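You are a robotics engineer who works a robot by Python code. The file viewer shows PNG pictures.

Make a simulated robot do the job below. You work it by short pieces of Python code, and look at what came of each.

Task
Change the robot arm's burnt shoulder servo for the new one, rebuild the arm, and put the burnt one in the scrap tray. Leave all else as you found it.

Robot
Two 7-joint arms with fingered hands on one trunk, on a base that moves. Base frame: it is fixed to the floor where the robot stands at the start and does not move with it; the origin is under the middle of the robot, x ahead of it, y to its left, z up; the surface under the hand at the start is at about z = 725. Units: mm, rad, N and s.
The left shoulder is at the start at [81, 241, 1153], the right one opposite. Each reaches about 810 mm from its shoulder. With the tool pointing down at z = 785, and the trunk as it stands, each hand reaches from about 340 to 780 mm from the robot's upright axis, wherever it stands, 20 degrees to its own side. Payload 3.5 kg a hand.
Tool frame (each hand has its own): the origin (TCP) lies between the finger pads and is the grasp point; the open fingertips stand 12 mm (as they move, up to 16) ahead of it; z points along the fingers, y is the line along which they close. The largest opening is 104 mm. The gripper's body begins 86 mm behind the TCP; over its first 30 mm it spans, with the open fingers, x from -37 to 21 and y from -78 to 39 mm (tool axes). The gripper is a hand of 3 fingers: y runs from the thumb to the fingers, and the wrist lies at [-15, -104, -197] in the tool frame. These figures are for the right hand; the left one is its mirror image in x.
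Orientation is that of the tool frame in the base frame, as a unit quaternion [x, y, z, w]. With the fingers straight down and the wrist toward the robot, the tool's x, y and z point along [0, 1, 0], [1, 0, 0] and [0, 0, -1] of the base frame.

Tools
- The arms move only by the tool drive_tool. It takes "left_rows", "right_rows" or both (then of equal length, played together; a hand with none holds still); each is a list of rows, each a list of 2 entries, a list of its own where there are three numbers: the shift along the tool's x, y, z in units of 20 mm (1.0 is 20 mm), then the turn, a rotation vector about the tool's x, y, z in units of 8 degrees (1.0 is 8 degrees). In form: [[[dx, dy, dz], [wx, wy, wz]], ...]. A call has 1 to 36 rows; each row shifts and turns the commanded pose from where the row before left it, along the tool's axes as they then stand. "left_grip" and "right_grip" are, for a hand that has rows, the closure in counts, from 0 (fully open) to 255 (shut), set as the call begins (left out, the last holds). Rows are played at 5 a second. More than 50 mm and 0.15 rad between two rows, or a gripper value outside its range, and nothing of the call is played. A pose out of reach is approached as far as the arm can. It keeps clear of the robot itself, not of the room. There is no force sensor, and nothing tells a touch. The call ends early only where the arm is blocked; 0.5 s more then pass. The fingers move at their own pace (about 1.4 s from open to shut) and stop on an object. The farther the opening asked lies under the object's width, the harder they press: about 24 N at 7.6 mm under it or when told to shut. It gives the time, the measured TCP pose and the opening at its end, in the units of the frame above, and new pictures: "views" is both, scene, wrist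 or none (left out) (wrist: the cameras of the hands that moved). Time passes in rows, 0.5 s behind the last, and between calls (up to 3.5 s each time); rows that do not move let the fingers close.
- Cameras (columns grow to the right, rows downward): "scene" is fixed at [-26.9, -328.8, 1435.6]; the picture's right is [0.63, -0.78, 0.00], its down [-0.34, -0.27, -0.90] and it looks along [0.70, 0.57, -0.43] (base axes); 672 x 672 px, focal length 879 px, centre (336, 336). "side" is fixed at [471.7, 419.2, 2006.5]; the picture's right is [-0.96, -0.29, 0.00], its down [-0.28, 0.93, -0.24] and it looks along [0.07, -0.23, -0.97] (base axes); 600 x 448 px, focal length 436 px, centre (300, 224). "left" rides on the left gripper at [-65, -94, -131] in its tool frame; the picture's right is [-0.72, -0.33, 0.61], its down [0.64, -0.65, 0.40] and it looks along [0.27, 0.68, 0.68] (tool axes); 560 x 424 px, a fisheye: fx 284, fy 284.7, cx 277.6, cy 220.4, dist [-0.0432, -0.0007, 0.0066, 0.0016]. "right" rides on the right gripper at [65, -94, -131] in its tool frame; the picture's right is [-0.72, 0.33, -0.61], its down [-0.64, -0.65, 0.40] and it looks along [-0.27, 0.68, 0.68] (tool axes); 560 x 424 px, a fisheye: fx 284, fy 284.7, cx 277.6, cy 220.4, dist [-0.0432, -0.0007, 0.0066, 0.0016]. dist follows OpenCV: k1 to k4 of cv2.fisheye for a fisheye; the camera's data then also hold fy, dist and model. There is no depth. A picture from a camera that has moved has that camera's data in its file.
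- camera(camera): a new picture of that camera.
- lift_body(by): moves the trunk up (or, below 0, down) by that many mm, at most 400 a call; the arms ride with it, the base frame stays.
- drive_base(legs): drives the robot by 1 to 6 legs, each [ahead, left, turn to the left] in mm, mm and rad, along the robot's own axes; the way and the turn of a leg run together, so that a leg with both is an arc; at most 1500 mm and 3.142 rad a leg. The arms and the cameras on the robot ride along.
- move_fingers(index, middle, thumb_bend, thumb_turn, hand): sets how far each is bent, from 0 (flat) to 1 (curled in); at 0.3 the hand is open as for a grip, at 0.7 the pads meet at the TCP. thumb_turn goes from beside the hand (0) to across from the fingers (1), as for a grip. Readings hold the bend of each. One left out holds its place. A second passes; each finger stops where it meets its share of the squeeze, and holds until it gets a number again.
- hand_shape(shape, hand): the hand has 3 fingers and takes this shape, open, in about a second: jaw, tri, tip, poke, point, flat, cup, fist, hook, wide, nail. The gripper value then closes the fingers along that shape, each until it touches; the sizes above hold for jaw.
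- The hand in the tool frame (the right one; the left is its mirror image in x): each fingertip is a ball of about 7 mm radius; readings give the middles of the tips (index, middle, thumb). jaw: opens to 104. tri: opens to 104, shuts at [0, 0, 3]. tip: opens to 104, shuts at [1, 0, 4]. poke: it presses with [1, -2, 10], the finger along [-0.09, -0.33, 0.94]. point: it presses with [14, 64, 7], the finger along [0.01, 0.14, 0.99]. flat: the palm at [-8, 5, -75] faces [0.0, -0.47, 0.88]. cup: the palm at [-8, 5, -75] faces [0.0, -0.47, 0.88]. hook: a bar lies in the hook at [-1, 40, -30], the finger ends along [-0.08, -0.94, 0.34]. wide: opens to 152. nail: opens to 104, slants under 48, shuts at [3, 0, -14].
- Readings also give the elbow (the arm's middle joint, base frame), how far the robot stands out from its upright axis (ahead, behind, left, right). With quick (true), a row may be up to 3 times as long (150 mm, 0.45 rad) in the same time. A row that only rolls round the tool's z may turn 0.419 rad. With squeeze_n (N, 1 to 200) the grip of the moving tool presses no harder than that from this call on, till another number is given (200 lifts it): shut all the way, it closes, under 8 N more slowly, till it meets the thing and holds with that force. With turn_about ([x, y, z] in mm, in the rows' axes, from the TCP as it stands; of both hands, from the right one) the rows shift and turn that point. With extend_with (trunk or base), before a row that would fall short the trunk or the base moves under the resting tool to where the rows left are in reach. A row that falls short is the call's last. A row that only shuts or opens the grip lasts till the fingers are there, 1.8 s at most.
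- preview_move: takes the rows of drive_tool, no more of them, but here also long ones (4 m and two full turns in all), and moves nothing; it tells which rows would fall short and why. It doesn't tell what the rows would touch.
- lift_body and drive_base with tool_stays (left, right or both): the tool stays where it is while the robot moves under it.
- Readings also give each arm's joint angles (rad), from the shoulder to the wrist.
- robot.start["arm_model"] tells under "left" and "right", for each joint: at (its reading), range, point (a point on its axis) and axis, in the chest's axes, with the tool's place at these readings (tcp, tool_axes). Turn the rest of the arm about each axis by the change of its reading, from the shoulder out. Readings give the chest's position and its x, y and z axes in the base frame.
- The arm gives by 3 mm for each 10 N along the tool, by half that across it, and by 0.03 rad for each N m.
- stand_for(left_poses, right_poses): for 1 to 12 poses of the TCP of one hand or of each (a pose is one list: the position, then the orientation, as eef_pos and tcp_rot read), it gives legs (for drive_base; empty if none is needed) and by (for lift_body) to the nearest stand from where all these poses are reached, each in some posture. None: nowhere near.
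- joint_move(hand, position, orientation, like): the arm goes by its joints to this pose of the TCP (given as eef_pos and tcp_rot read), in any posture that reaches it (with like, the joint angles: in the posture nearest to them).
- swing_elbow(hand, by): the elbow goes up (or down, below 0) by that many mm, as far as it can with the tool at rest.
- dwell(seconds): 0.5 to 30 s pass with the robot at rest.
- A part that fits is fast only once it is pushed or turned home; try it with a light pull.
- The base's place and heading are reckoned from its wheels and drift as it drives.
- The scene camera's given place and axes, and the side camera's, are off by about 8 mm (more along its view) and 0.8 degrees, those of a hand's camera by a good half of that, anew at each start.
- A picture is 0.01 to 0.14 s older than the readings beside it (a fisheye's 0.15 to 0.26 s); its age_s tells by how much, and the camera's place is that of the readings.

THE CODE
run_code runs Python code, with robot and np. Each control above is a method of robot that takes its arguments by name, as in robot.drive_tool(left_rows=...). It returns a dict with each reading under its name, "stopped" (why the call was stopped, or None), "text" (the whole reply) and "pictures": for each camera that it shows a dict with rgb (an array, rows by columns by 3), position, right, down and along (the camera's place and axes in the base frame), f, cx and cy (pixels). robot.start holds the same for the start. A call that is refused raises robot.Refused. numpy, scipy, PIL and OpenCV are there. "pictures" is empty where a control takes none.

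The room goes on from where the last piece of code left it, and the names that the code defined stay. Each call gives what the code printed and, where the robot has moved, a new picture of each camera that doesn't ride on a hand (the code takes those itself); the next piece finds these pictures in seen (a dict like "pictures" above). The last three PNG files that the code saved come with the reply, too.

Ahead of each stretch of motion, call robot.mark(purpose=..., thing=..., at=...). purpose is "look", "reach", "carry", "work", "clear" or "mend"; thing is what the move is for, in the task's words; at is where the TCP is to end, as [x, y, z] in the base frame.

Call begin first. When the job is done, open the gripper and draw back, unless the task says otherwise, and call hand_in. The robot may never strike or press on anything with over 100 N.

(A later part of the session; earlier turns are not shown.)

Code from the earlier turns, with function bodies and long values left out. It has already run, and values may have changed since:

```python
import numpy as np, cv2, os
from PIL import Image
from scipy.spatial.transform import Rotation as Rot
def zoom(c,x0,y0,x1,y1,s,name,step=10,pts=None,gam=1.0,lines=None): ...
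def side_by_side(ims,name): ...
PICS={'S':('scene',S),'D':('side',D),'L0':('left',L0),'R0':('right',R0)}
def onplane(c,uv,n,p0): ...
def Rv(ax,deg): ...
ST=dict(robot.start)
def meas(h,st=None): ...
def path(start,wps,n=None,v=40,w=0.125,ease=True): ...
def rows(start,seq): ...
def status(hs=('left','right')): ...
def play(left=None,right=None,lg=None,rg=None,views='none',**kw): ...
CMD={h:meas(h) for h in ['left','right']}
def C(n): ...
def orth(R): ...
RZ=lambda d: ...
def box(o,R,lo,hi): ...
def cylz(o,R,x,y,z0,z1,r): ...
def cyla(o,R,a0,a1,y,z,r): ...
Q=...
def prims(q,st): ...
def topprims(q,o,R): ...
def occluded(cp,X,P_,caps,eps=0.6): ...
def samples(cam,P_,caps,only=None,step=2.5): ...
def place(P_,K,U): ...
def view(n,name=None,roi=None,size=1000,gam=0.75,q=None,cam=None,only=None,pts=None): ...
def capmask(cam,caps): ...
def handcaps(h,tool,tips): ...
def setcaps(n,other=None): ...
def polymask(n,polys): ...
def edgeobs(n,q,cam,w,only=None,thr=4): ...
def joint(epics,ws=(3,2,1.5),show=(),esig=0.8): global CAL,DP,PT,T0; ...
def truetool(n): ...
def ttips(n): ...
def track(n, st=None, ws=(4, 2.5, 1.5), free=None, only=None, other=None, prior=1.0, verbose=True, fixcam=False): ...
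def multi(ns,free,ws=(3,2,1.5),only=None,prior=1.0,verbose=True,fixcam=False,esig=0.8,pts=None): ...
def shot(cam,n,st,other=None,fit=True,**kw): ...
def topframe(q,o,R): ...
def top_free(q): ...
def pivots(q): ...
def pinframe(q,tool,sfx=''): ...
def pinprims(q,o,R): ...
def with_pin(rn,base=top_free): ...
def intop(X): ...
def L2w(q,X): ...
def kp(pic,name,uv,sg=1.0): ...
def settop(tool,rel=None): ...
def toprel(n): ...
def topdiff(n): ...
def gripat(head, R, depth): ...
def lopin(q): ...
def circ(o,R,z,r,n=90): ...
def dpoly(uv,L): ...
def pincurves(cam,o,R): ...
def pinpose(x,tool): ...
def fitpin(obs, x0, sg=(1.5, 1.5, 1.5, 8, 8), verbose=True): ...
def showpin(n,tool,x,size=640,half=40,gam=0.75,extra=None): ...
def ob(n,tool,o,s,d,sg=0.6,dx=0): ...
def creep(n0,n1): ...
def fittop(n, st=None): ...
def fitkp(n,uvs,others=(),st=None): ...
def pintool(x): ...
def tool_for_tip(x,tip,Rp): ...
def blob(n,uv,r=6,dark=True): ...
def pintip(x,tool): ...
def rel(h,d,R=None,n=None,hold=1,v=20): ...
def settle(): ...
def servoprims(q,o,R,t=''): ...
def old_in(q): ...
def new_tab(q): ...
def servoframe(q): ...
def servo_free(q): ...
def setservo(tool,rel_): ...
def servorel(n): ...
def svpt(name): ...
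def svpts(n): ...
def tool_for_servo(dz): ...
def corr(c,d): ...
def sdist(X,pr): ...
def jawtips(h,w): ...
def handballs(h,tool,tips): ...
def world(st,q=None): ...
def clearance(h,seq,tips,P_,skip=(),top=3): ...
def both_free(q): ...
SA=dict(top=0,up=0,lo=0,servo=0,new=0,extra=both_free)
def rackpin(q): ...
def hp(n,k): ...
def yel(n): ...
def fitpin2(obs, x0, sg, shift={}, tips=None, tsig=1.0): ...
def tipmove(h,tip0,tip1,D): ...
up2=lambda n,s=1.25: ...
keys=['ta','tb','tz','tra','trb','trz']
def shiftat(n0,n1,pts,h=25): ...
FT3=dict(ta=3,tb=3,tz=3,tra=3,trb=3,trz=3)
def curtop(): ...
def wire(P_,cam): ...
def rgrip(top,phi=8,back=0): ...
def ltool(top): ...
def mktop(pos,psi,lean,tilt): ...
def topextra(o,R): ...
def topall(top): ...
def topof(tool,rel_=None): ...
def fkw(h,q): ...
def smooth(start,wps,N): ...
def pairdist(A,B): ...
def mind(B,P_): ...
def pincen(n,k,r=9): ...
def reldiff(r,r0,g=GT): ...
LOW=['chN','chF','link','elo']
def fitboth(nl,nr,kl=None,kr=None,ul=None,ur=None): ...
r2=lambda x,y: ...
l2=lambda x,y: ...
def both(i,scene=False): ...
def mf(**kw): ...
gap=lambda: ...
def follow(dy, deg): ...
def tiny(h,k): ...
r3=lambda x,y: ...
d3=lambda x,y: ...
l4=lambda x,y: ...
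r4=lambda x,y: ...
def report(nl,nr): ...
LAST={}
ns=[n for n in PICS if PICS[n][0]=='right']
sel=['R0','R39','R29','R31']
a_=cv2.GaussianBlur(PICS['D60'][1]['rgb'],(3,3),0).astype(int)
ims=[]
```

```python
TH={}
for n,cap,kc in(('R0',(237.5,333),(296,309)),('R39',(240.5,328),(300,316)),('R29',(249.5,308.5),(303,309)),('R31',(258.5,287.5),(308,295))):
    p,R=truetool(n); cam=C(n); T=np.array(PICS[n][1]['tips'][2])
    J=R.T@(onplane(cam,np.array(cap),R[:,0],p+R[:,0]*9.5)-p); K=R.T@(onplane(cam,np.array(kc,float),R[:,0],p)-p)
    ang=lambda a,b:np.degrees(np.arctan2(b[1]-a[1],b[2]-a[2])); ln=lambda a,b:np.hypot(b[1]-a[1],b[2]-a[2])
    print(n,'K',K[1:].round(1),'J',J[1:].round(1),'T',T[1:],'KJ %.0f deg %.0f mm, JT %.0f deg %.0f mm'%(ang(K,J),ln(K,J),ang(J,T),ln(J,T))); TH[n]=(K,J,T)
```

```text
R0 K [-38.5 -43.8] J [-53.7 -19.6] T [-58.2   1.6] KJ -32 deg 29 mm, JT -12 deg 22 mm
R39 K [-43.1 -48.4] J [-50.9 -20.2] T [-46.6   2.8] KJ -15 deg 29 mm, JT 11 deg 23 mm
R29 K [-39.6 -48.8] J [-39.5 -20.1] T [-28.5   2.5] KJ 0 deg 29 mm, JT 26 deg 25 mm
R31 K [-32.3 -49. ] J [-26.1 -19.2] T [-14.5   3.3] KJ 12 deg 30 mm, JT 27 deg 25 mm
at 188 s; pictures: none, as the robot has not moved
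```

```python
Q.update(LAST['lower']); oT,RT=curtop(); HC=oT+RT@np.array([0,0,884.]); 
def errs():
    pl,Rl=meas('left'); pr,Rr=meas('right'); print('   in link axes: left err',(RT.T@(pl-CMD['left'][0])).round(1),(RT.T@np.degrees(Rot.from_matrix(Rl@CMD['left'][1].T).as_rotvec())).round(2),'right err',(RT.T@(pr-CMD['right'][0])).round(1),(RT.T@np.degrees(Rot.from_matrix(Rr@CMD['right'][1].T).as_rotvec())).round(2))
errs()
mf(thumb_bend=0.60); errs()
if ST['left_fingertips'][2][1]>-25:
    play(left=path(CMD['left'],[follow(-9,-6)],n=3,ease=False),squeeze_n=14); errs()
    mf(thumb_bend=0.69); errs()
    play(left=path(CMD['left'],[follow(-7,-5)],n=3,ease=False)); errs()
nl,nr=both(61)
side_by_side([zoom(PICS[nl][1],100,60,560,424,1.7,None,step=20),zoom(PICS[nr][1],140,60,460,424,1.7,None,step=20)],'a.png')
zoom(PICS['D61'][1],205,140,365,260,6,'c.png')
```

```text
in link axes: left err [ 0.7  0.1 -3.9] [0.01 0.95 0.2 ] right err [-1.9 -2.2  2.5] [0.69 0.43 0.12]
{'thumb_bend': 0.6} t 189.1 [0.16, 0.15, 0.58, 0.99] [[-9.6, 78.8, -8.2], [11.1, 83.8, -2.8], [-2.2, -21.5, 1.9]] w 86.4 | errL [ 0.2 -0.5 -1.3] errR [-1.7 -0.2  1. ] [[4.3, 12.5, 1.9], [-10.1, 11.5, 2.4], [-0.8, -14.8, 1.8]]
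   in link axes: left err [ 0.8 -1.  -0.6] [-0.08  0.17 -0.18] right err [-1.2 -0.4  1.5] [0.91 0.42 0.3 ]
t 190.2 stopped None
left loc [112.49  42.52 976.1 ] err(loc) [ 1.39 -0.08 -1.92] rot err deg [0.2  0.24 0.23] w 80.6 tips [[-9.6, 78.8, -8.2], [11.1, 83.8, -2.8], [-0.9, -17.2, 1.8]] q [0.752, -0.005, -1.478, 1.257, 2.199, 0.606, 0.387] el [-226.  392. 1048.]
   in link axes: left err [ 1.4 -0.5 -1.8] [-0.17  0.34 -0.08] right err [ 0.7 -1.8  1.8] [0.63 0.18 0.32]
{'thumb_bend': 0.69} t 191.1 [0.15, 0.15, 0.62, 1.0] [[-9.6, 78.8, -8.2], [11.1, 83.8, -2.8], [-1.0, -16.4, 2.8]] w 81.9 | errL [ 1.5 -0.3 -1.7] errR [-1.4 -2.  -0.6] [[5.5, 10.4, 2.1], [-10.7, 11.6, 2.2], [1.0, -14.2, 1.1]]
   in link axes: left err [ 1.6 -0.3 -1.7] [-0.11  0.26  0.05] right err [ 0.7 -2.   1.4] [0.51 0.32 0.19]
t 192.1 stopped None
left loc [105.27  37.26 978.8 ] err(loc) [ 1.39  0.77 -1.68] rot err deg [0.37 0.35 0.45] w 76.4 tips [[-9.6, 78.8, -8.2], [11.1, 83.8, -2.8], [-0.1, -12.0, 0.9]] q [0.778, 0.012, -1.504, 1.257, 2.131, 0.539, 0.482] el [-219.  397. 1054.]
   in link axes: left err [ 0.7 -0.1 -2.2] [-0.25  0.63 -0.08] right err [ 0.5 -2.5  1.8] [ 0.4   0.36 -0.07]
L61 tool(cam) [106.07  36.42 978.43] minus cmd [ 2.18 -0.06 -2.05] rot [0.32 0.15 0.6 ] minus reading [ 0.8  -0.83 -0.37]
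R61 tool(cam) [  55.78   15.89 1064.38] minus cmd [-2.14 -2.27 -0.85] rot [ 0.41 -0.26  0.25] minus reading [-0.16  0.   -0.12]
at 192 s; pictures: scene, side, a.png, c.png
```

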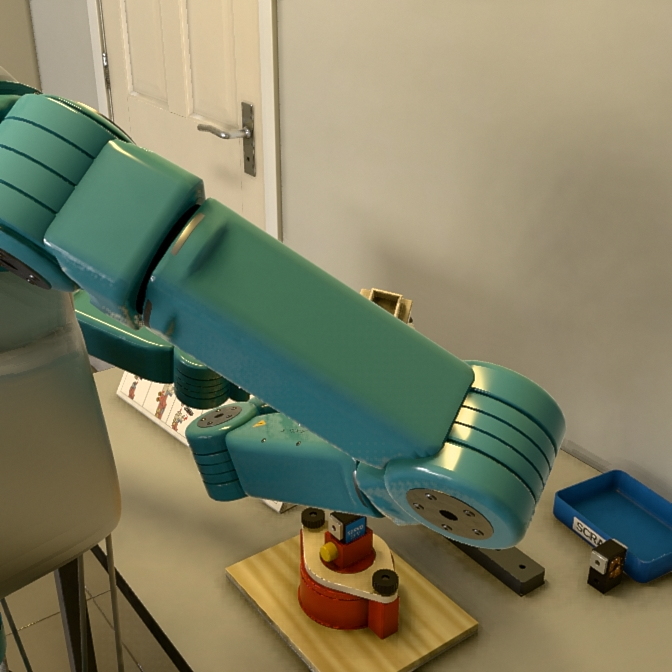

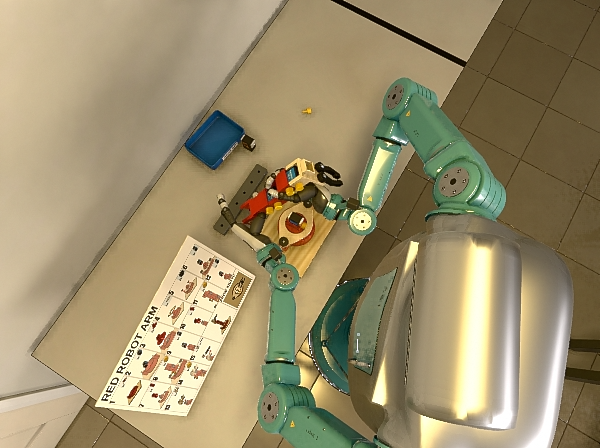

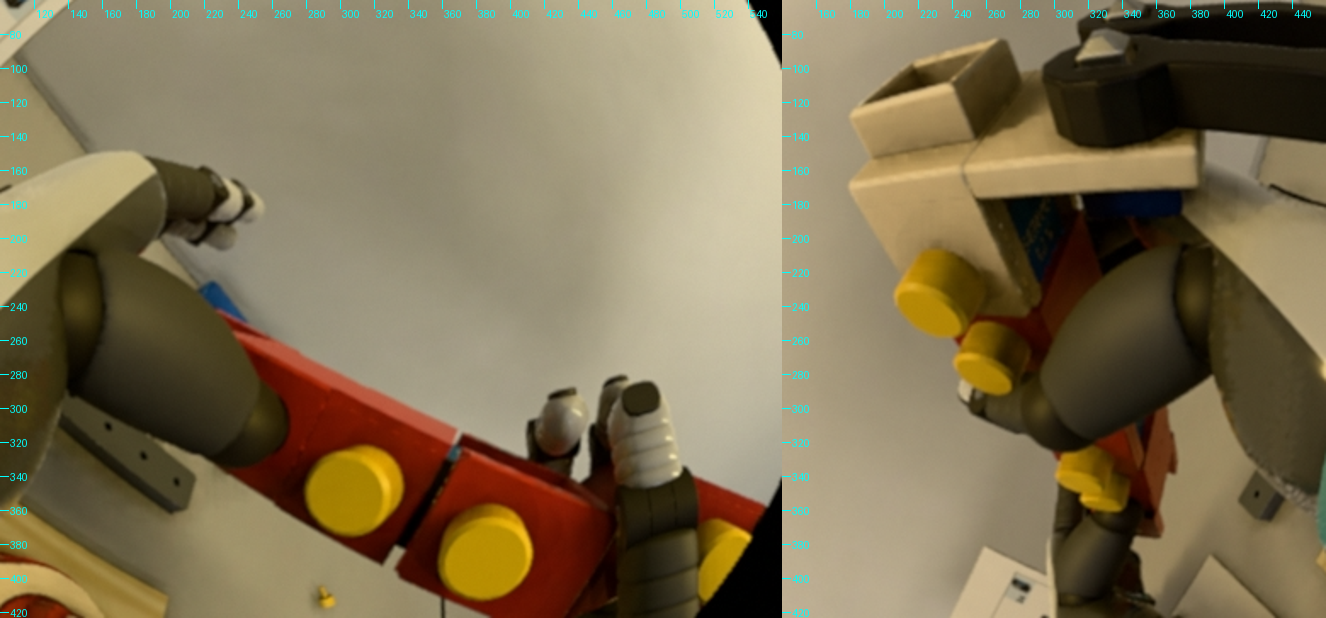

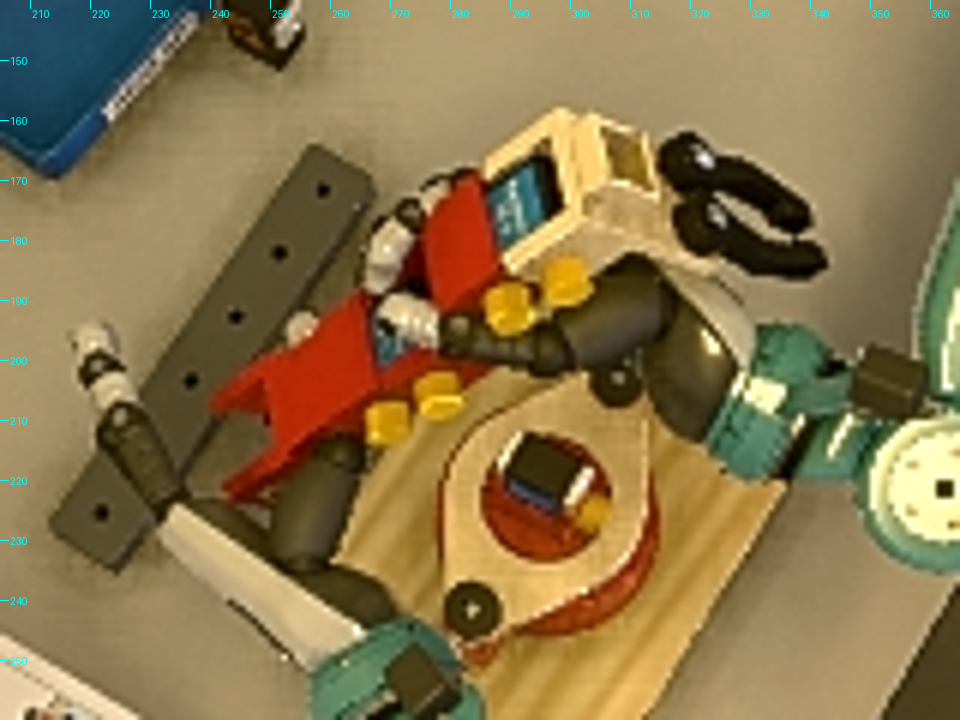

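```python
play(left=[follow(-2,-2)],squeeze_n=200)
mf(thumb_bend=0.70); errs()
nl,nr=both(62)
Q.update(LAST['lower']); multi([nl,nr,'D62'],FT3,ws=(8,5,3,2,1.5),only=LOW,fixcam=True,verbose=False); TP=report(nl,nr); LAST['lower']={k:Q[k] for k in keys}
side_by_side([view(nl,roi=(100,130,560,424),size=760,only=LOW),view(nr,roi=(140,60,460,424),size=600,only=LOW)],'a.png')
```

```text
t 192.8 stopped None
left loc [103.38  34.19 980.6 ] err(loc) [ 1.86 -0.47 -0.66] rot err deg [0.08 0.36 0.33] w 75.1 tips [[-9.6, 78.8, -8.2], [11.1, 83.8, -2.8], [0.0, -9.9, 1.3]] q [0.78, 0.017, -1.501, 1.246, 2.075, 0.492, 0.543] el [-221.  402. 1052.]
{'thumb_bend': 0.7} t 193.7 [0.15, 0.15, 0.73, 0.98] [[-9.6, 78.8, -8.2], [11.1, 83.8, -2.8], [-3.3, -4.2, 3.1]] w 68.9 | errL [ 0.3 -0.7 -2.6] errR [-0.9 -1.3 -0. ] [[6.9, 11.3, 2.7], [-11.1, 13.0, 1.8], [-0.3, -14.0, 1.4]]
   in link axes: left err [ 1.3 -1.9 -1.4] [-0.32  0.42 -0.07] right err [ 0.3 -1.   1.1] [ 0.63  0.32 -0.03]
L62 tool(cam) [103.05  34.08 978.5 ] minus cmd [ 1.53 -0.58 -2.77] rot [0.25 0.23 0.31] minus reading [ 1.27  0.09 -0.2 ]
R62 tool(cam) [  56.08   16.34 1065.49] minus cmd [-1.85 -1.82  0.27] rot [ 0.49 -0.67  0.15] minus reading [-0.95 -0.55  0.29]
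moved in hand [-3.7  6.2 -4.5] turned (top axes) [ 3.2  7.8 -2.1]
thumb tip in link [ 33.8   8.1 887.6] hole axis in left tool [0.2  0.45 0.87] [[-5.6, -29.7, -44.7], [-1.6, -20.7, -27.6], [2.4, -11.8, -10.5]]
at 194 s; pictures: scene, side, a.png
```

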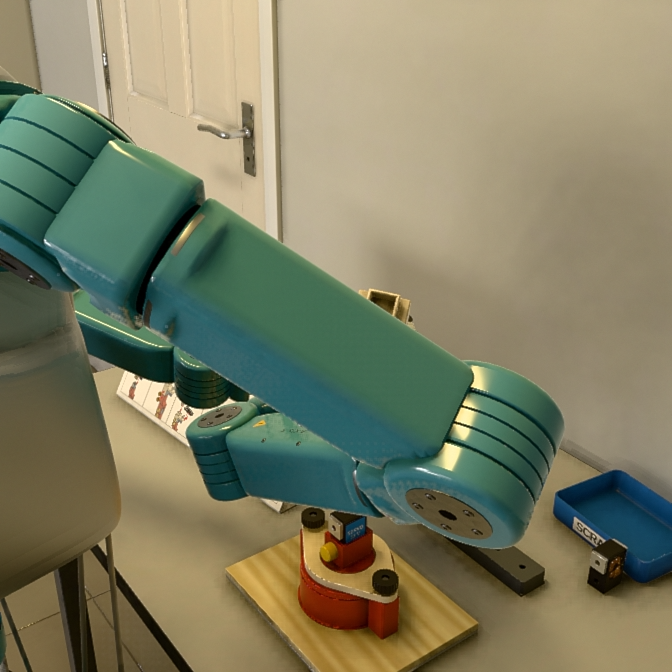

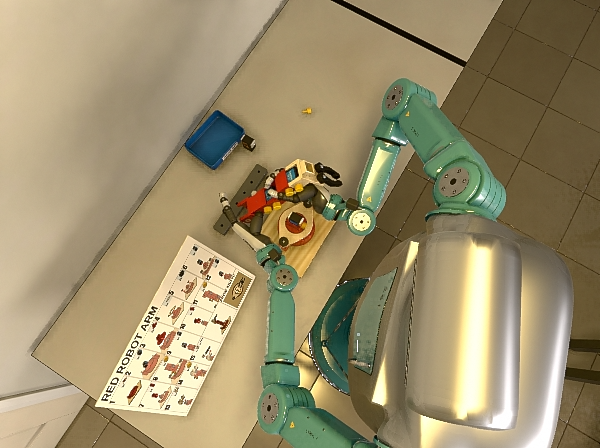

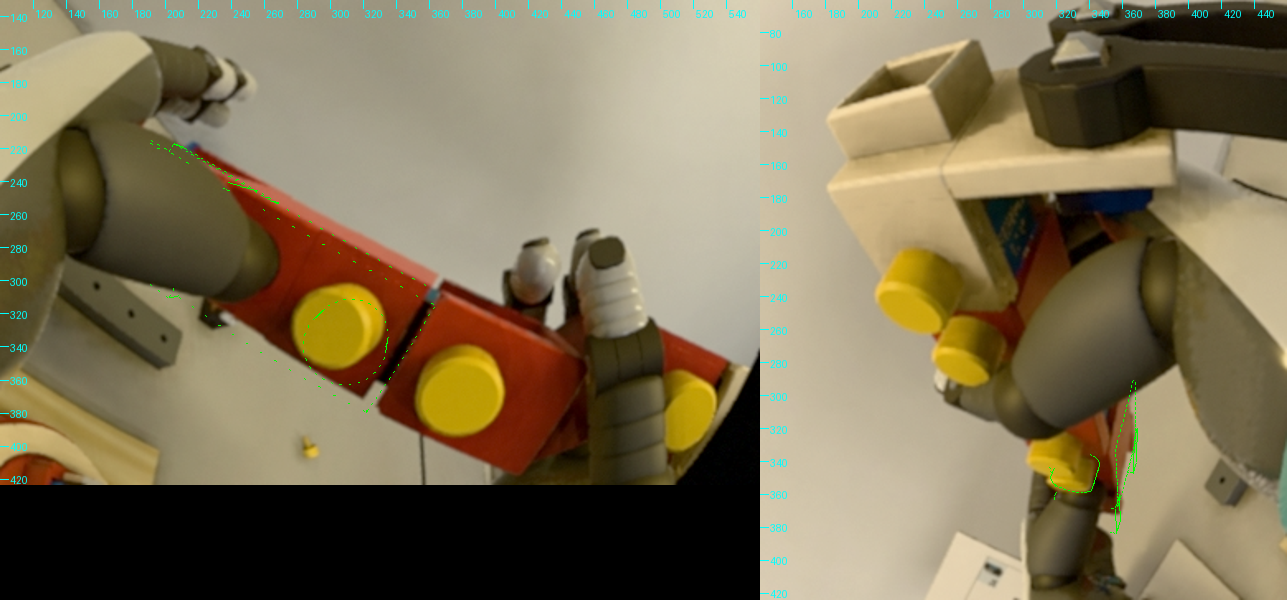

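```python
l5=lambda x,y:(100+x/1.652,130+y/1.652); r5=lambda x,y:(140+(x-760)/1.648,60+y/1.648)
fitkp('L62',dict(elo=l5(333,329),eup=l5(457,398),ltR=l5(362,398),c2R=l5(378,407),ntR=l5(523,473),wlo=l5(700,411)),others=[kp('R62',k,uv,1.5) for k,uv in dict(wupc=r5(916,291),wloc=r5(968,350)).items()])
multi(['L62','R62','D62'],FT3,ws=(3,2,1.5),verbose=False); TP=report('L62','R62'); LAST['upper']={k:Q[k] for k in keys}
side_by_side([view('L62',roi=(100,130,560,424),size=760),view('R62',roi=(140,60,460,424),size=600)],'a.png')
multi(['L62','R62','D62'],FT3,ws=(3,2,1.5),only=LOW,fixcam=True,verbose=False); TP=report('L62','R62'); LAST['lower']={k:Q[k] for k in keys}
view('L62','b.png',roi=(160,190,400,400),size=900,only=LOW)
```

```text
kp res [ 1.8  0.9  3.4 -0.3  4.4  0.6 -4.8  0.8  0.  -1.2 -6.1 -0.4  0.2  1.7 -2.6  3.8]
moved in hand [-0.5 -2.2  1.1] turned (top axes) [ 2.4  5.3 -1.1]
thumb tip in link [ 37.7   3.2 888. ] hole axis in left tool [0.17 0.43 0.89] [[-8.5, -27.6, -49.2], [-5.3, -19.1, -31.8], [-2.0, -10.6, -14.3]]
moved in hand [-2.1  1.2  0.1] turned (top axes) [ 3.1  6.8 -1.4]
thumb tip in link [ 36.6   3.9 889.8] hole axis in left tool [0.18 0.45 0.88] [[-7.9, -27.0, -48.6], [-4.3, -18.1, -31.3], [-0.7, -9.3, -14.1]]
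at 194 s; pictures: a.png, b.png
```

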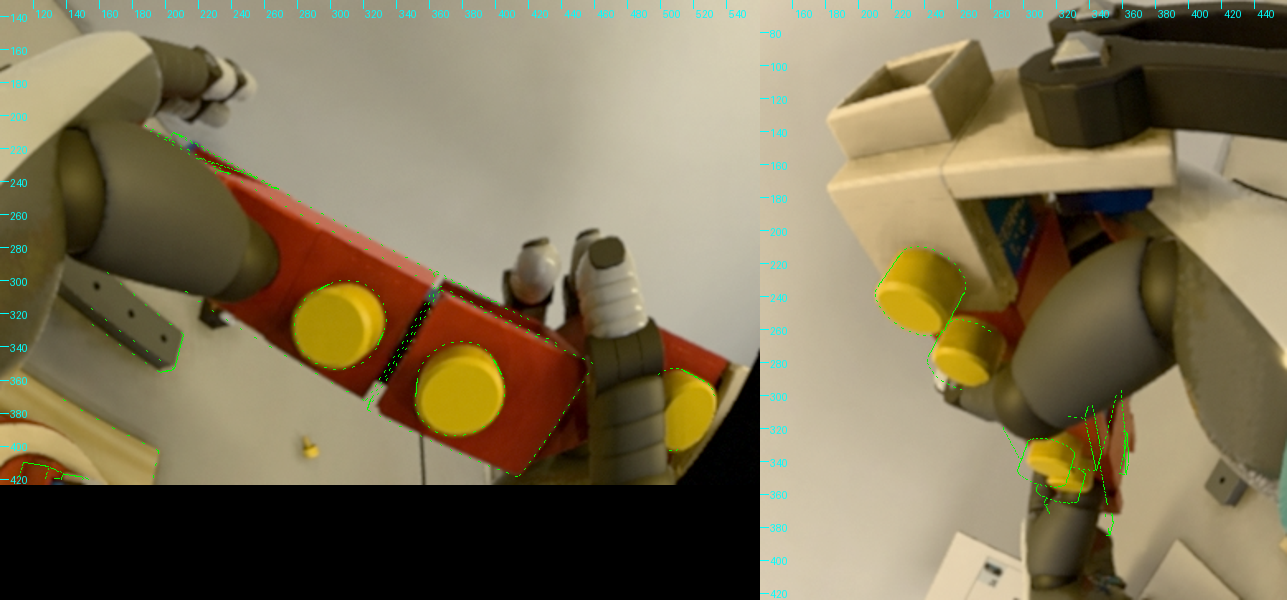

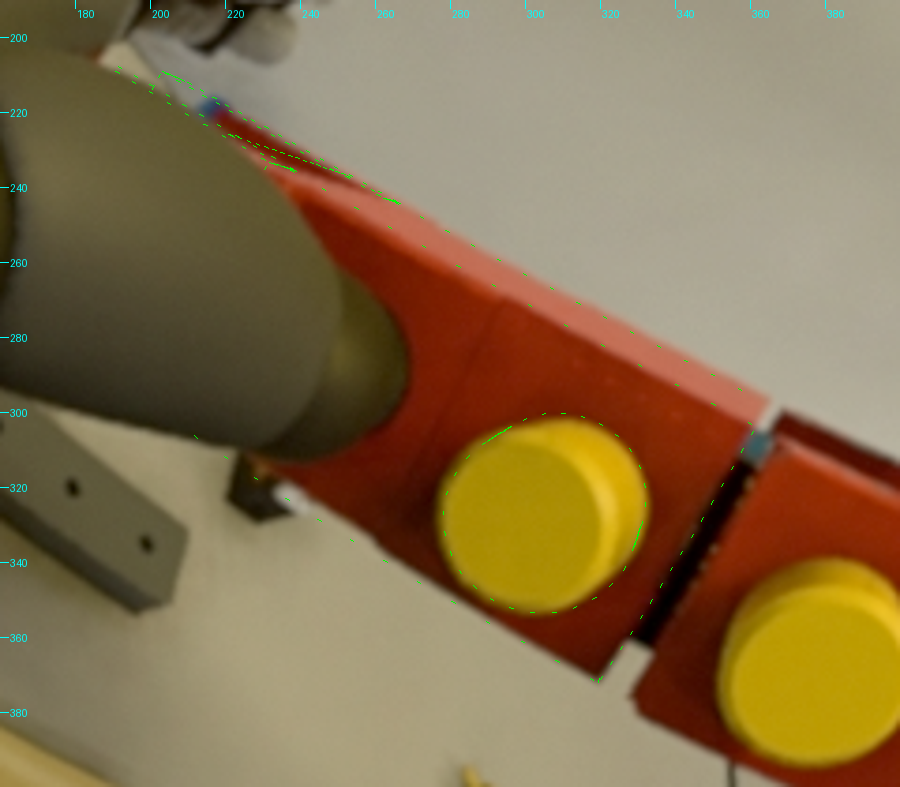

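```python
oT,RT=curtop(); HC=oT+RT@np.array([0,0,884.]); pL,RL=truetool('L62')
def lmove(back,rot):
    p,R=CMD['left']; D=Rot.from_rotvec(RT@np.radians(rot)).as_matrix(); return HC+D@(p-HC)-RT[:,0]*back,D@R
for rot in([0,5,0],[0,0,5],[0,0,-5]): print(rot,(lmove(0,rot)[1].T@RT[:,0]).round(2))
seq=[lmove(b_,np.array([0,1,-0.6])*r_) for b_,r_ in((1,1.5),(4,3),(7,4.3),(10,5.3),(13,6),(16,6.6),(18,7))]
play(left=seq); errs()
nl,nr=both(63)
shiftat('R62',nr,[(235,238),(266,272)],20)
side_by_side([zoom(PICS[nl][1],100,60,560,424,1.7,None,step=20),zoom(PICS[nr][1],140,60,460,424,1.7,None,step=20)],'a.png')
zoom(PICS['D63'][1],205,140,365,260,6,'c.png')
```

```text
[0, 5, 0] [0.15 0.38 0.91]
[0, 0, 5] [0.27 0.41 0.87]
[0, 0, -5] [0.11 0.49 0.87]
t 195.6 stopped None
left loc [ 91.31  46.99 979.6 ] err(loc) [ 1.88 -1.88 -1.18] rot err deg [0.41 0.06 0.57] w 67.3 tips [[-9.6, 78.8, -8.2], [11.1, 83.8, -2.8], [-5.5, -3.0, 2.1]] q [0.86, 0.086, -1.59, 1.445, 2.508, 0.67, 0.19] el [-211.  422. 1069.]
   in link axes: left err [ 2.9 -0.5 -0.3] [0.03 0.71 0.08] right err [-3.3 -1.5  1.1] [ 0.55  1.16 -0.22]
L63 tool(cam) [ 90.88  47.36 977.74] minus cmd [ 1.45 -1.51 -3.04] rot [0.37 0.05 0.54] minus reading [-0.43  0.37 -1.86]
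R63 tool(cam) [  54.83   18.54 1065.54] minus cmd [-3.09  0.38  0.31] rot [ 1.07 -0.34  0.53] minus reading [ 0.56 -0.64  0.04]
shift R62 -> R63 [(-5.1, -12.8, 0.99), (-4.1, -6.1, 0.96)]
at 196 s; pictures: scene, side, a.png, c.png
```

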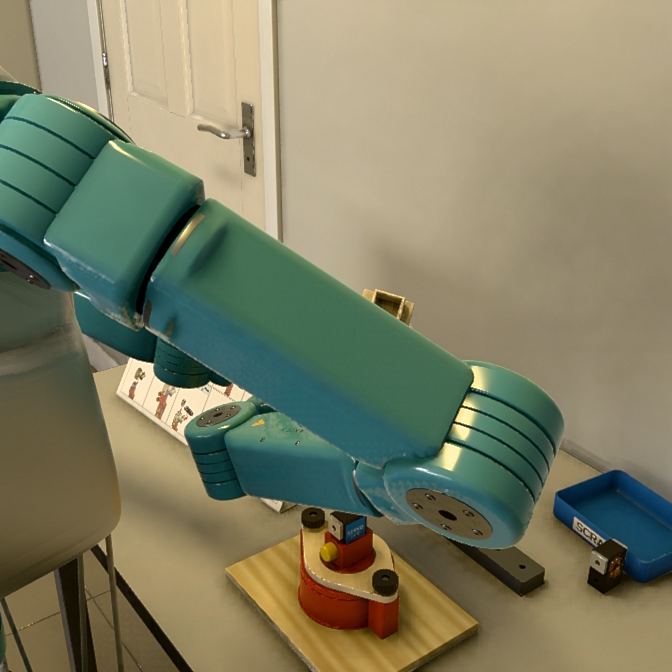

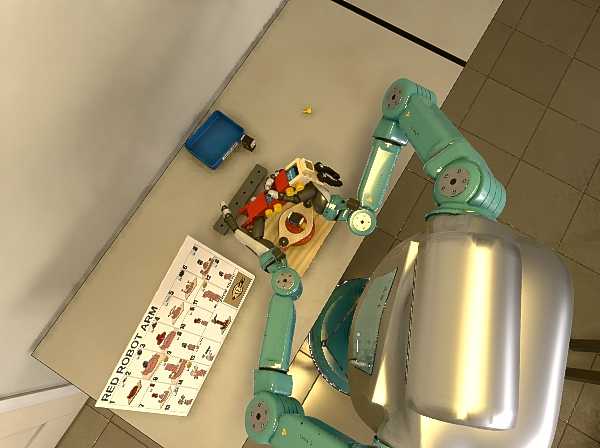

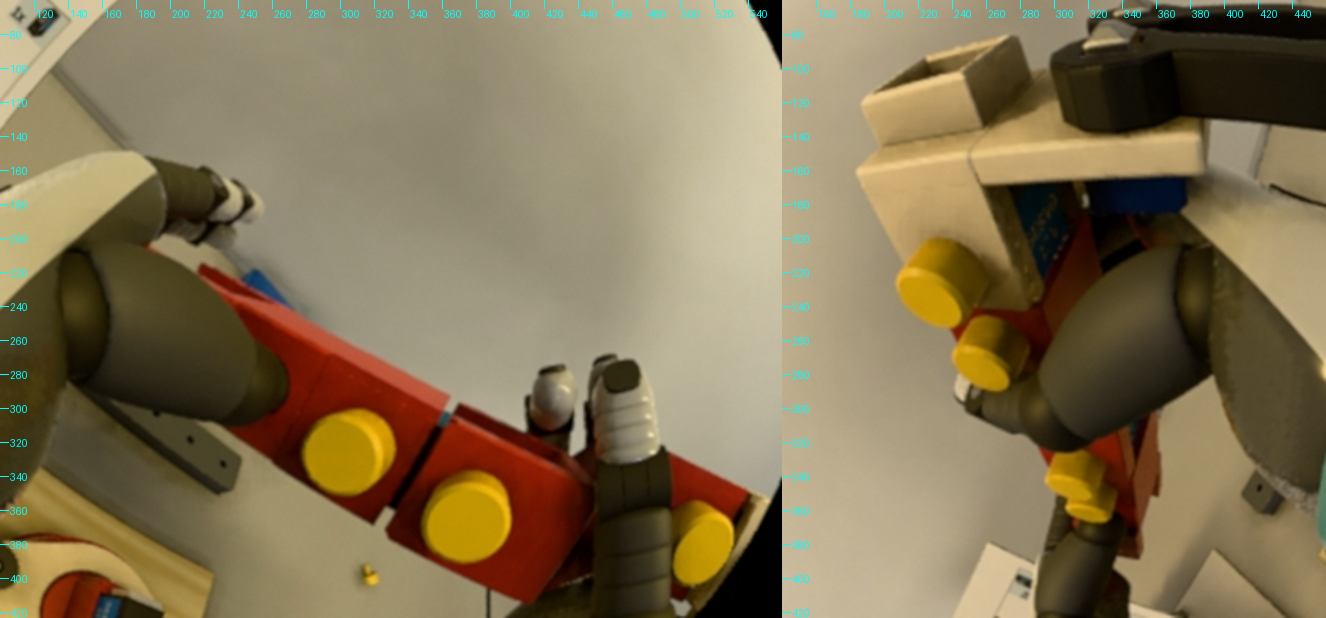

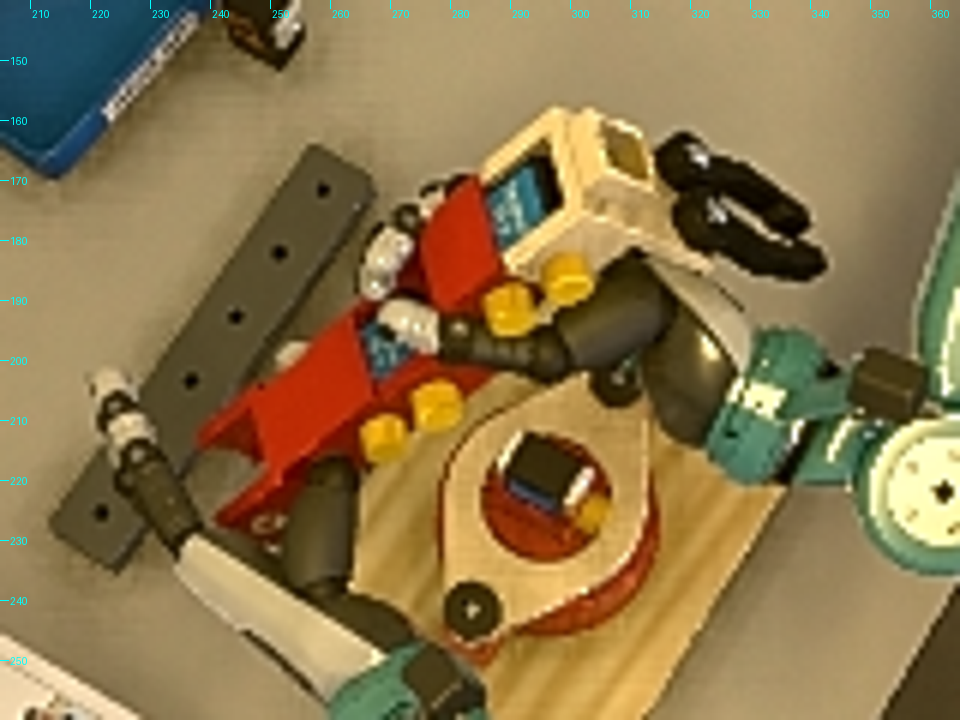

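```python
l6=lambda x,y:(100+x/1.7,60+y/1.7)
fitkp('L63',dict(elo=l6(340,455),eup=l6(465,521),ltR=l6(374,523),c2R=l6(387,535),ntR=l6(535,600),wlo=l6(706,545)),others=[kp('R63',k,uv,1.5) for k,uv in dict(wupc=r4(939,282),wloc=r4(991,353)).items()])
multi(['L63','R63','D63'],FT3,ws=(3,2,1.5),verbose=False); TP=report('L63','R63'); LAST['upper']={k:Q[k] for k in keys}
multi(['L63','R63','D63'],FT3,ws=(3,2,1.5),only=LOW,fixcam=True,verbose=False); TP=report('L63','R63'); LAST['lower']={k:Q[k] for k in keys}
oT,RT=curtop(); pL,RL=truetool('L63')
Kt=np.array([-2,-25,-48.]); Tt=np.array([-4,-4,3.]); ut=(Tt-Kt)/np.linalg.norm(Tt-Kt); print('thumb direction in link',RT.T@RL@ut)
def twist(backs,angs):
    p,R=CMD['left']; c=p+R@(Kt+Tt)/2; u=R@ut; u=u+RT[:,0]; u/=np.linalg.norm(u)
    return [(c+Rv(u,a_)@(p-c)-u*b_,Rv(u,a_)@R) for b_,a_ in zip(backs,angs)]
angs=[8,16,24,24,16,8,0,-8,-8,0]; seq=twist(np.linspace(0.6,6,len(angs)),angs)
pv=robot.preview_move(left_rows=rows(CMD['left'],seq)); print(pv['text'][:200])
play(left=seq); errs()
nl,nr=both(64)
shiftat('R63',nr,[(232,226),(263,267)],20)
side_by_side([zoom(PICS[nl][1],100,60,560,424,1.7,None,step=20),zoom(PICS[nr][1],140,60,460,424,1.7,None,step=20)],'a.png')
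zoom(PICS['D64'][1],205,140,365,260,6,'c.png')
```

```text
kp res [ 2.2  0.2  0.6  1.3  3.5  0.8 -4.4 -1.  -1.3  0.2 -1.2 -1.4  0.8  0.1 -2.2  1.5]
moved in hand [ 1.7 -2.3 -0.9] turned (top axes) [ 2.   7.7 -1.8]
thumb tip in link [ 30.    4.  883.7] hole axis in left tool [0.09 0.4  0.91] [[-6.9, -25.1, -42.6], [-5.1, -17.2, -24.6], [-3.2, -9.4, -6.6]]
moved in hand [ 0.3 -1.7 -1.6] turned (top axes) [ 2.7  8.  -2. ]
thumb tip in link [ 29.9   4.2 884.8] hole axis in left tool [0.1  0.4  0.91] [[-6.4, -24.5, -42.8], [-4.5, -16.6, -24.8], [-2.6, -8.7, -6.9]]
thumb direction in link [0.99 0.11 0.08]
every row is in reach
left fingertips at the last pose, as now bent (base frame): [[745.0, 182.0, 968.0], [745.0, 178.0, 948.0], [668.0, 157.0, 987.0]]
t 198.1 stopped None
left loc [ 87.41  52.49 980.2 ] err(loc) [ 2.27 -0.43 -1.69] rot err deg [ 0.41 -0.05  0.46] w 67.7 tips [[-9.6, 78.8, -8.2], [11.1, 83.8, -2.8], [-3.3, -3.3, 2.0]] q [0.86, 0.108, -1.59, 1.478, 2.517, 0.674, 0.178] el [-211.  427. 1068.]
   in link axes: left err [ 2.3 -0.1 -1.7] [0.14 0.6  0.08] right err [-3.8 -1.2  1.2] [ 0.79  1.38 -0.09]
L64 tool(cam) [ 87.36  51.49 980.26] minus cmd [ 2.22 -1.42 -1.63] rot [ 0.4  -0.    0.25] minus reading [-0.05 -0.99  0.06]
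R64 tool(cam) [  54.78   18.3  1065.69] minus cmd [-3.15  0.14  0.47] rot [ 1.24 -0.49  0.79] minus reading [ 0.71 -1.24 -0.31]
shift R63 -> R64 [(2.9, -0.7, 1.0), (2.3, -0.1, 0.99)]
at 198 s; pictures: scene, side, a.png, c.png
```

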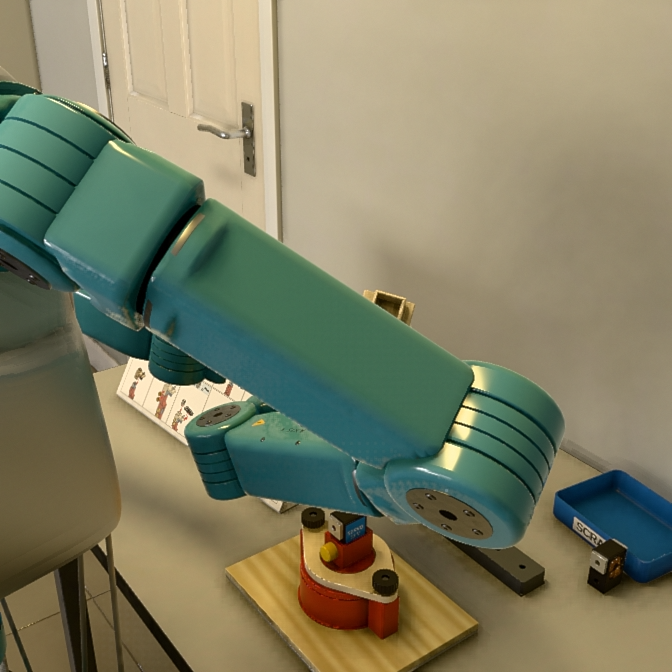

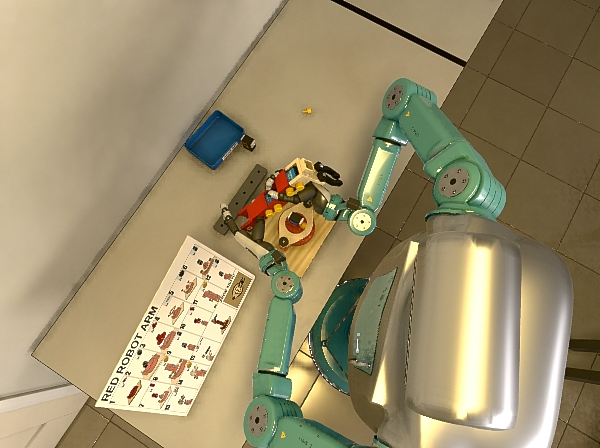

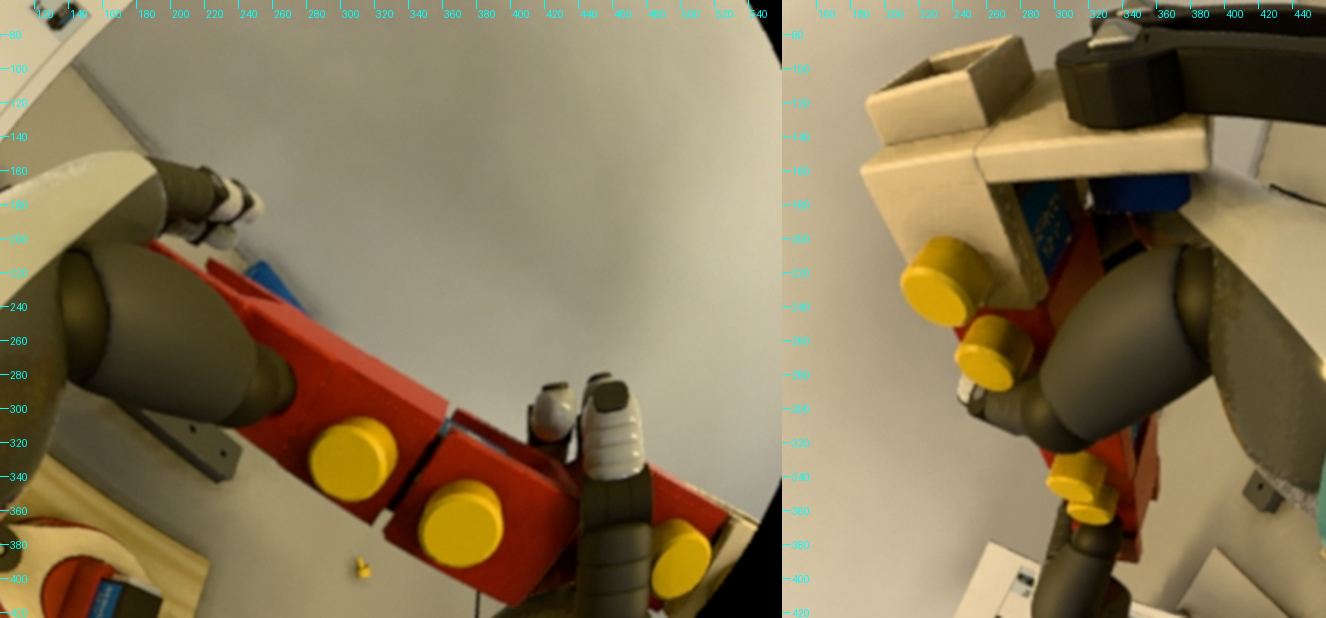

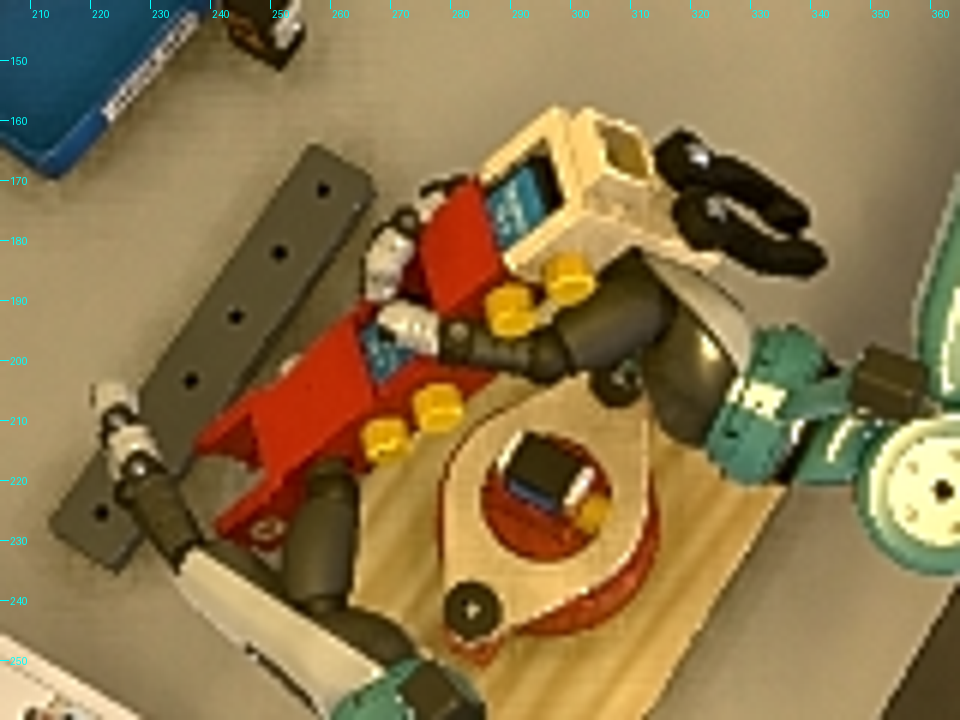

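```python
import inspect
status()
errs()
```

```text
left loc [ 87.41  52.49 980.2 ] err(loc) [ 2.27 -0.43 -1.69] rot err deg [ 0.41 -0.05  0.46] w 67.7 tips [[-9.6, 78.8, -8.2], [11.1, 83.8, -2.8], [-3.3, -3.3, 2.0]] q [0.86, 0.108, -1.59, 1.478, 2.517, 0.674, 0.178] el [-211.  427. 1068.]
right loc [  54.07   19.54 1066.  ] err(loc) [-3.85  1.38  0.77] rot err deg [ 1.35 -0.36  0.78] w 20.2 tips [[4.9, 11.1, 1.9], [-9.8, 9.3, 1.6], [0.0, -14.7, 0.5]] q [0.785, 0.967, -1.803, 2.229, -1.098, -1.677, -2.456] el [-119. -288. 1133.]
   in link axes: left err [ 2.3 -0.1 -1.7] [0.14 0.6  0.08] right err [-3.8 -1.2  1.2] [ 0.79  1.38 -0.09]
at 198 s; pictures: none, as the robot has not moved
```

```python
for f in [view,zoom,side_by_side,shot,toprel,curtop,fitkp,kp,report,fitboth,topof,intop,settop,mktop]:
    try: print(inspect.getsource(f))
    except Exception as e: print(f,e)
print(Kt,Tt,ut,RT,HC)
from PIL import Image
Image.fromarray(np.hstack([PICS['L64']['rgb'],PICS['R64']['rgb']])).resize((1680,636),Image.LANCZOS).save('a.png')
Image.fromarray(PICS['D64']['rgb']).resize((1200,896),Image.LANCZOS).save('b.png')
```

```text
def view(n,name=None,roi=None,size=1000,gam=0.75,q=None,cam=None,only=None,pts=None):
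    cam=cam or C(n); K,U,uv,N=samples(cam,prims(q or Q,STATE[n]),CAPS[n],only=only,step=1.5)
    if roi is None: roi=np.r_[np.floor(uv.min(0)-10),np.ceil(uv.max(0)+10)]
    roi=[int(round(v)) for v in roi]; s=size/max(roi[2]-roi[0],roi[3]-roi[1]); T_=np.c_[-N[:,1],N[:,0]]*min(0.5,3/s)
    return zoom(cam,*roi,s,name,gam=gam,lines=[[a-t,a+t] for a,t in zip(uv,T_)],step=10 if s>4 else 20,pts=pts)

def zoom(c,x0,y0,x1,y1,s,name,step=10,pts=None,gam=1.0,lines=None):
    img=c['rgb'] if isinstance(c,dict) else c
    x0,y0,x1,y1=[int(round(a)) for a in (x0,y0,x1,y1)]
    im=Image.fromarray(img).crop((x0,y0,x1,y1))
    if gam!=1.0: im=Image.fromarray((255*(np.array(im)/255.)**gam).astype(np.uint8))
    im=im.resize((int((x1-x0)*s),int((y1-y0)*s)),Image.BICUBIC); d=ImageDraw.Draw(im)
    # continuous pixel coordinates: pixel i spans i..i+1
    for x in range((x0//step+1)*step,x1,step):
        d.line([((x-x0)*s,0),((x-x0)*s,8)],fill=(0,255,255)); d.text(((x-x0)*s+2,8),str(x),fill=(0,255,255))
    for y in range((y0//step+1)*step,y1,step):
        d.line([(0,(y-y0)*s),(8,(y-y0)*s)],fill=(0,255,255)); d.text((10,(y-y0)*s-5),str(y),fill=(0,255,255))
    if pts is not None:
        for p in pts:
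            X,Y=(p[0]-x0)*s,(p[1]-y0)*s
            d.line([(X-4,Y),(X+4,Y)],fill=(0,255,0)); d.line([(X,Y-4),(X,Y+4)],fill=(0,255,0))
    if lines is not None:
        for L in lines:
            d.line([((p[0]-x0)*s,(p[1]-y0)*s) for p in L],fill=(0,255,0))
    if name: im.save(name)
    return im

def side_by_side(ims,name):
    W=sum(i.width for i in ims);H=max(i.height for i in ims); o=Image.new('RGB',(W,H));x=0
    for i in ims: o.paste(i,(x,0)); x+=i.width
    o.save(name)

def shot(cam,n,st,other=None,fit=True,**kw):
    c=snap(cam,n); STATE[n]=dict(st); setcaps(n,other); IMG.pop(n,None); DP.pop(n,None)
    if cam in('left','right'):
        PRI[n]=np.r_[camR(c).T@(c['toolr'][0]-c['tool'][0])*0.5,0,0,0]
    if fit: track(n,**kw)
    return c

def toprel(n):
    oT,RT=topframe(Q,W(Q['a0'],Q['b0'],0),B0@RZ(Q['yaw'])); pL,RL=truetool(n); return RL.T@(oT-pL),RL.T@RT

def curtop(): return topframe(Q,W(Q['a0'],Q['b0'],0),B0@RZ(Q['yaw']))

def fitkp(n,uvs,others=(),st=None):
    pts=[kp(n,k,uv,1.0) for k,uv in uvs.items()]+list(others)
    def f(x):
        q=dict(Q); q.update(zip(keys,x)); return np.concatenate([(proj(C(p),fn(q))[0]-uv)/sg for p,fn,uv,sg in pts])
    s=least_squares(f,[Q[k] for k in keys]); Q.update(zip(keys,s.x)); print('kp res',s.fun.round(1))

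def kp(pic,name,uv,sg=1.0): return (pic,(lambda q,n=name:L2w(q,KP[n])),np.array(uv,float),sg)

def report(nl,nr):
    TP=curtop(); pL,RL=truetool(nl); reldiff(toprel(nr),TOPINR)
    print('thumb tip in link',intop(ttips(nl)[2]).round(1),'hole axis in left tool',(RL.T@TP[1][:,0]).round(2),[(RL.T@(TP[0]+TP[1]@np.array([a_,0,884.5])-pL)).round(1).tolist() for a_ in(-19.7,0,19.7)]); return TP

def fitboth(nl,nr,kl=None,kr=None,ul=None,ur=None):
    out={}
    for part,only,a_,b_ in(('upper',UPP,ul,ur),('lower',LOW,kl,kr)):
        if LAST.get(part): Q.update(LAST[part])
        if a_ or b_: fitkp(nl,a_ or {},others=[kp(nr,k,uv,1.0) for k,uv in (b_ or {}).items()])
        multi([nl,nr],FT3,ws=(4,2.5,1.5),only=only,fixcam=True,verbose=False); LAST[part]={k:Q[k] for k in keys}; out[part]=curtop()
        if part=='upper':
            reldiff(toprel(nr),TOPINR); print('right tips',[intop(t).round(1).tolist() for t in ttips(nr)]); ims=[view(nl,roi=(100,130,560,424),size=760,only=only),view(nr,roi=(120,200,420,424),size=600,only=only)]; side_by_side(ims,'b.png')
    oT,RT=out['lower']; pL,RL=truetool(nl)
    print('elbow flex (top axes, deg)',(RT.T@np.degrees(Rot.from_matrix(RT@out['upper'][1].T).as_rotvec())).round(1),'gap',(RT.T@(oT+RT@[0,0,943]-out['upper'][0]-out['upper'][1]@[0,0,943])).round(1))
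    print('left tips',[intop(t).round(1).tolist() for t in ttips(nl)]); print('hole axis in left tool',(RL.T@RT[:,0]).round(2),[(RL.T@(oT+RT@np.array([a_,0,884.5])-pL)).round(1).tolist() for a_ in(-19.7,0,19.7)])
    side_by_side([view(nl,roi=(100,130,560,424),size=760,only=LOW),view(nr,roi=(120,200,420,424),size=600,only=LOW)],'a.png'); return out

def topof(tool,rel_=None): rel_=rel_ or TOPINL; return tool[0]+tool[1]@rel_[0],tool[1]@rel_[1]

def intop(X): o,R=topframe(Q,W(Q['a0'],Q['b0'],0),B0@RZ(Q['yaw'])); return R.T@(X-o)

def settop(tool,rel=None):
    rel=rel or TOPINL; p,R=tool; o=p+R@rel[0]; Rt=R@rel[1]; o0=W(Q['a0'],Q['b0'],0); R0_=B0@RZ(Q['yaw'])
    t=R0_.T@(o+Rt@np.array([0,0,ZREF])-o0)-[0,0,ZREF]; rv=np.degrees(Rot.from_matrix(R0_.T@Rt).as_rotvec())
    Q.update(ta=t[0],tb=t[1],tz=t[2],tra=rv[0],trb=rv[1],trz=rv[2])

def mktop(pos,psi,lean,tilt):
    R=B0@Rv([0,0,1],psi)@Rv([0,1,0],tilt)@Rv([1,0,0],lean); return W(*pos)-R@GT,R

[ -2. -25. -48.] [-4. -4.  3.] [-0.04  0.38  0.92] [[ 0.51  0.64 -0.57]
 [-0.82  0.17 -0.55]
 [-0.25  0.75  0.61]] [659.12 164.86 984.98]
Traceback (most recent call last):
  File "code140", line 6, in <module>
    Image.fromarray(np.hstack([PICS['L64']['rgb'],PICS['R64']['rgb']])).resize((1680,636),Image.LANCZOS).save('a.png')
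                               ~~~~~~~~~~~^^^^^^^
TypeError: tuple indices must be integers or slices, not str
at 198 s; pictures: none, as the robot has not moved
```

```python
Image.fromarray(np.hstack([C('L64')['rgb'],C('R64')['rgb']])).resize((1680,636),Image.LANCZOS).save('a.png')
Image.fromarray(C('D64')['rgb']).resize((1200,896),Image.LANCZOS).save('b.png')
```

```text
at 198 s; pictures: a.png, b.png
```

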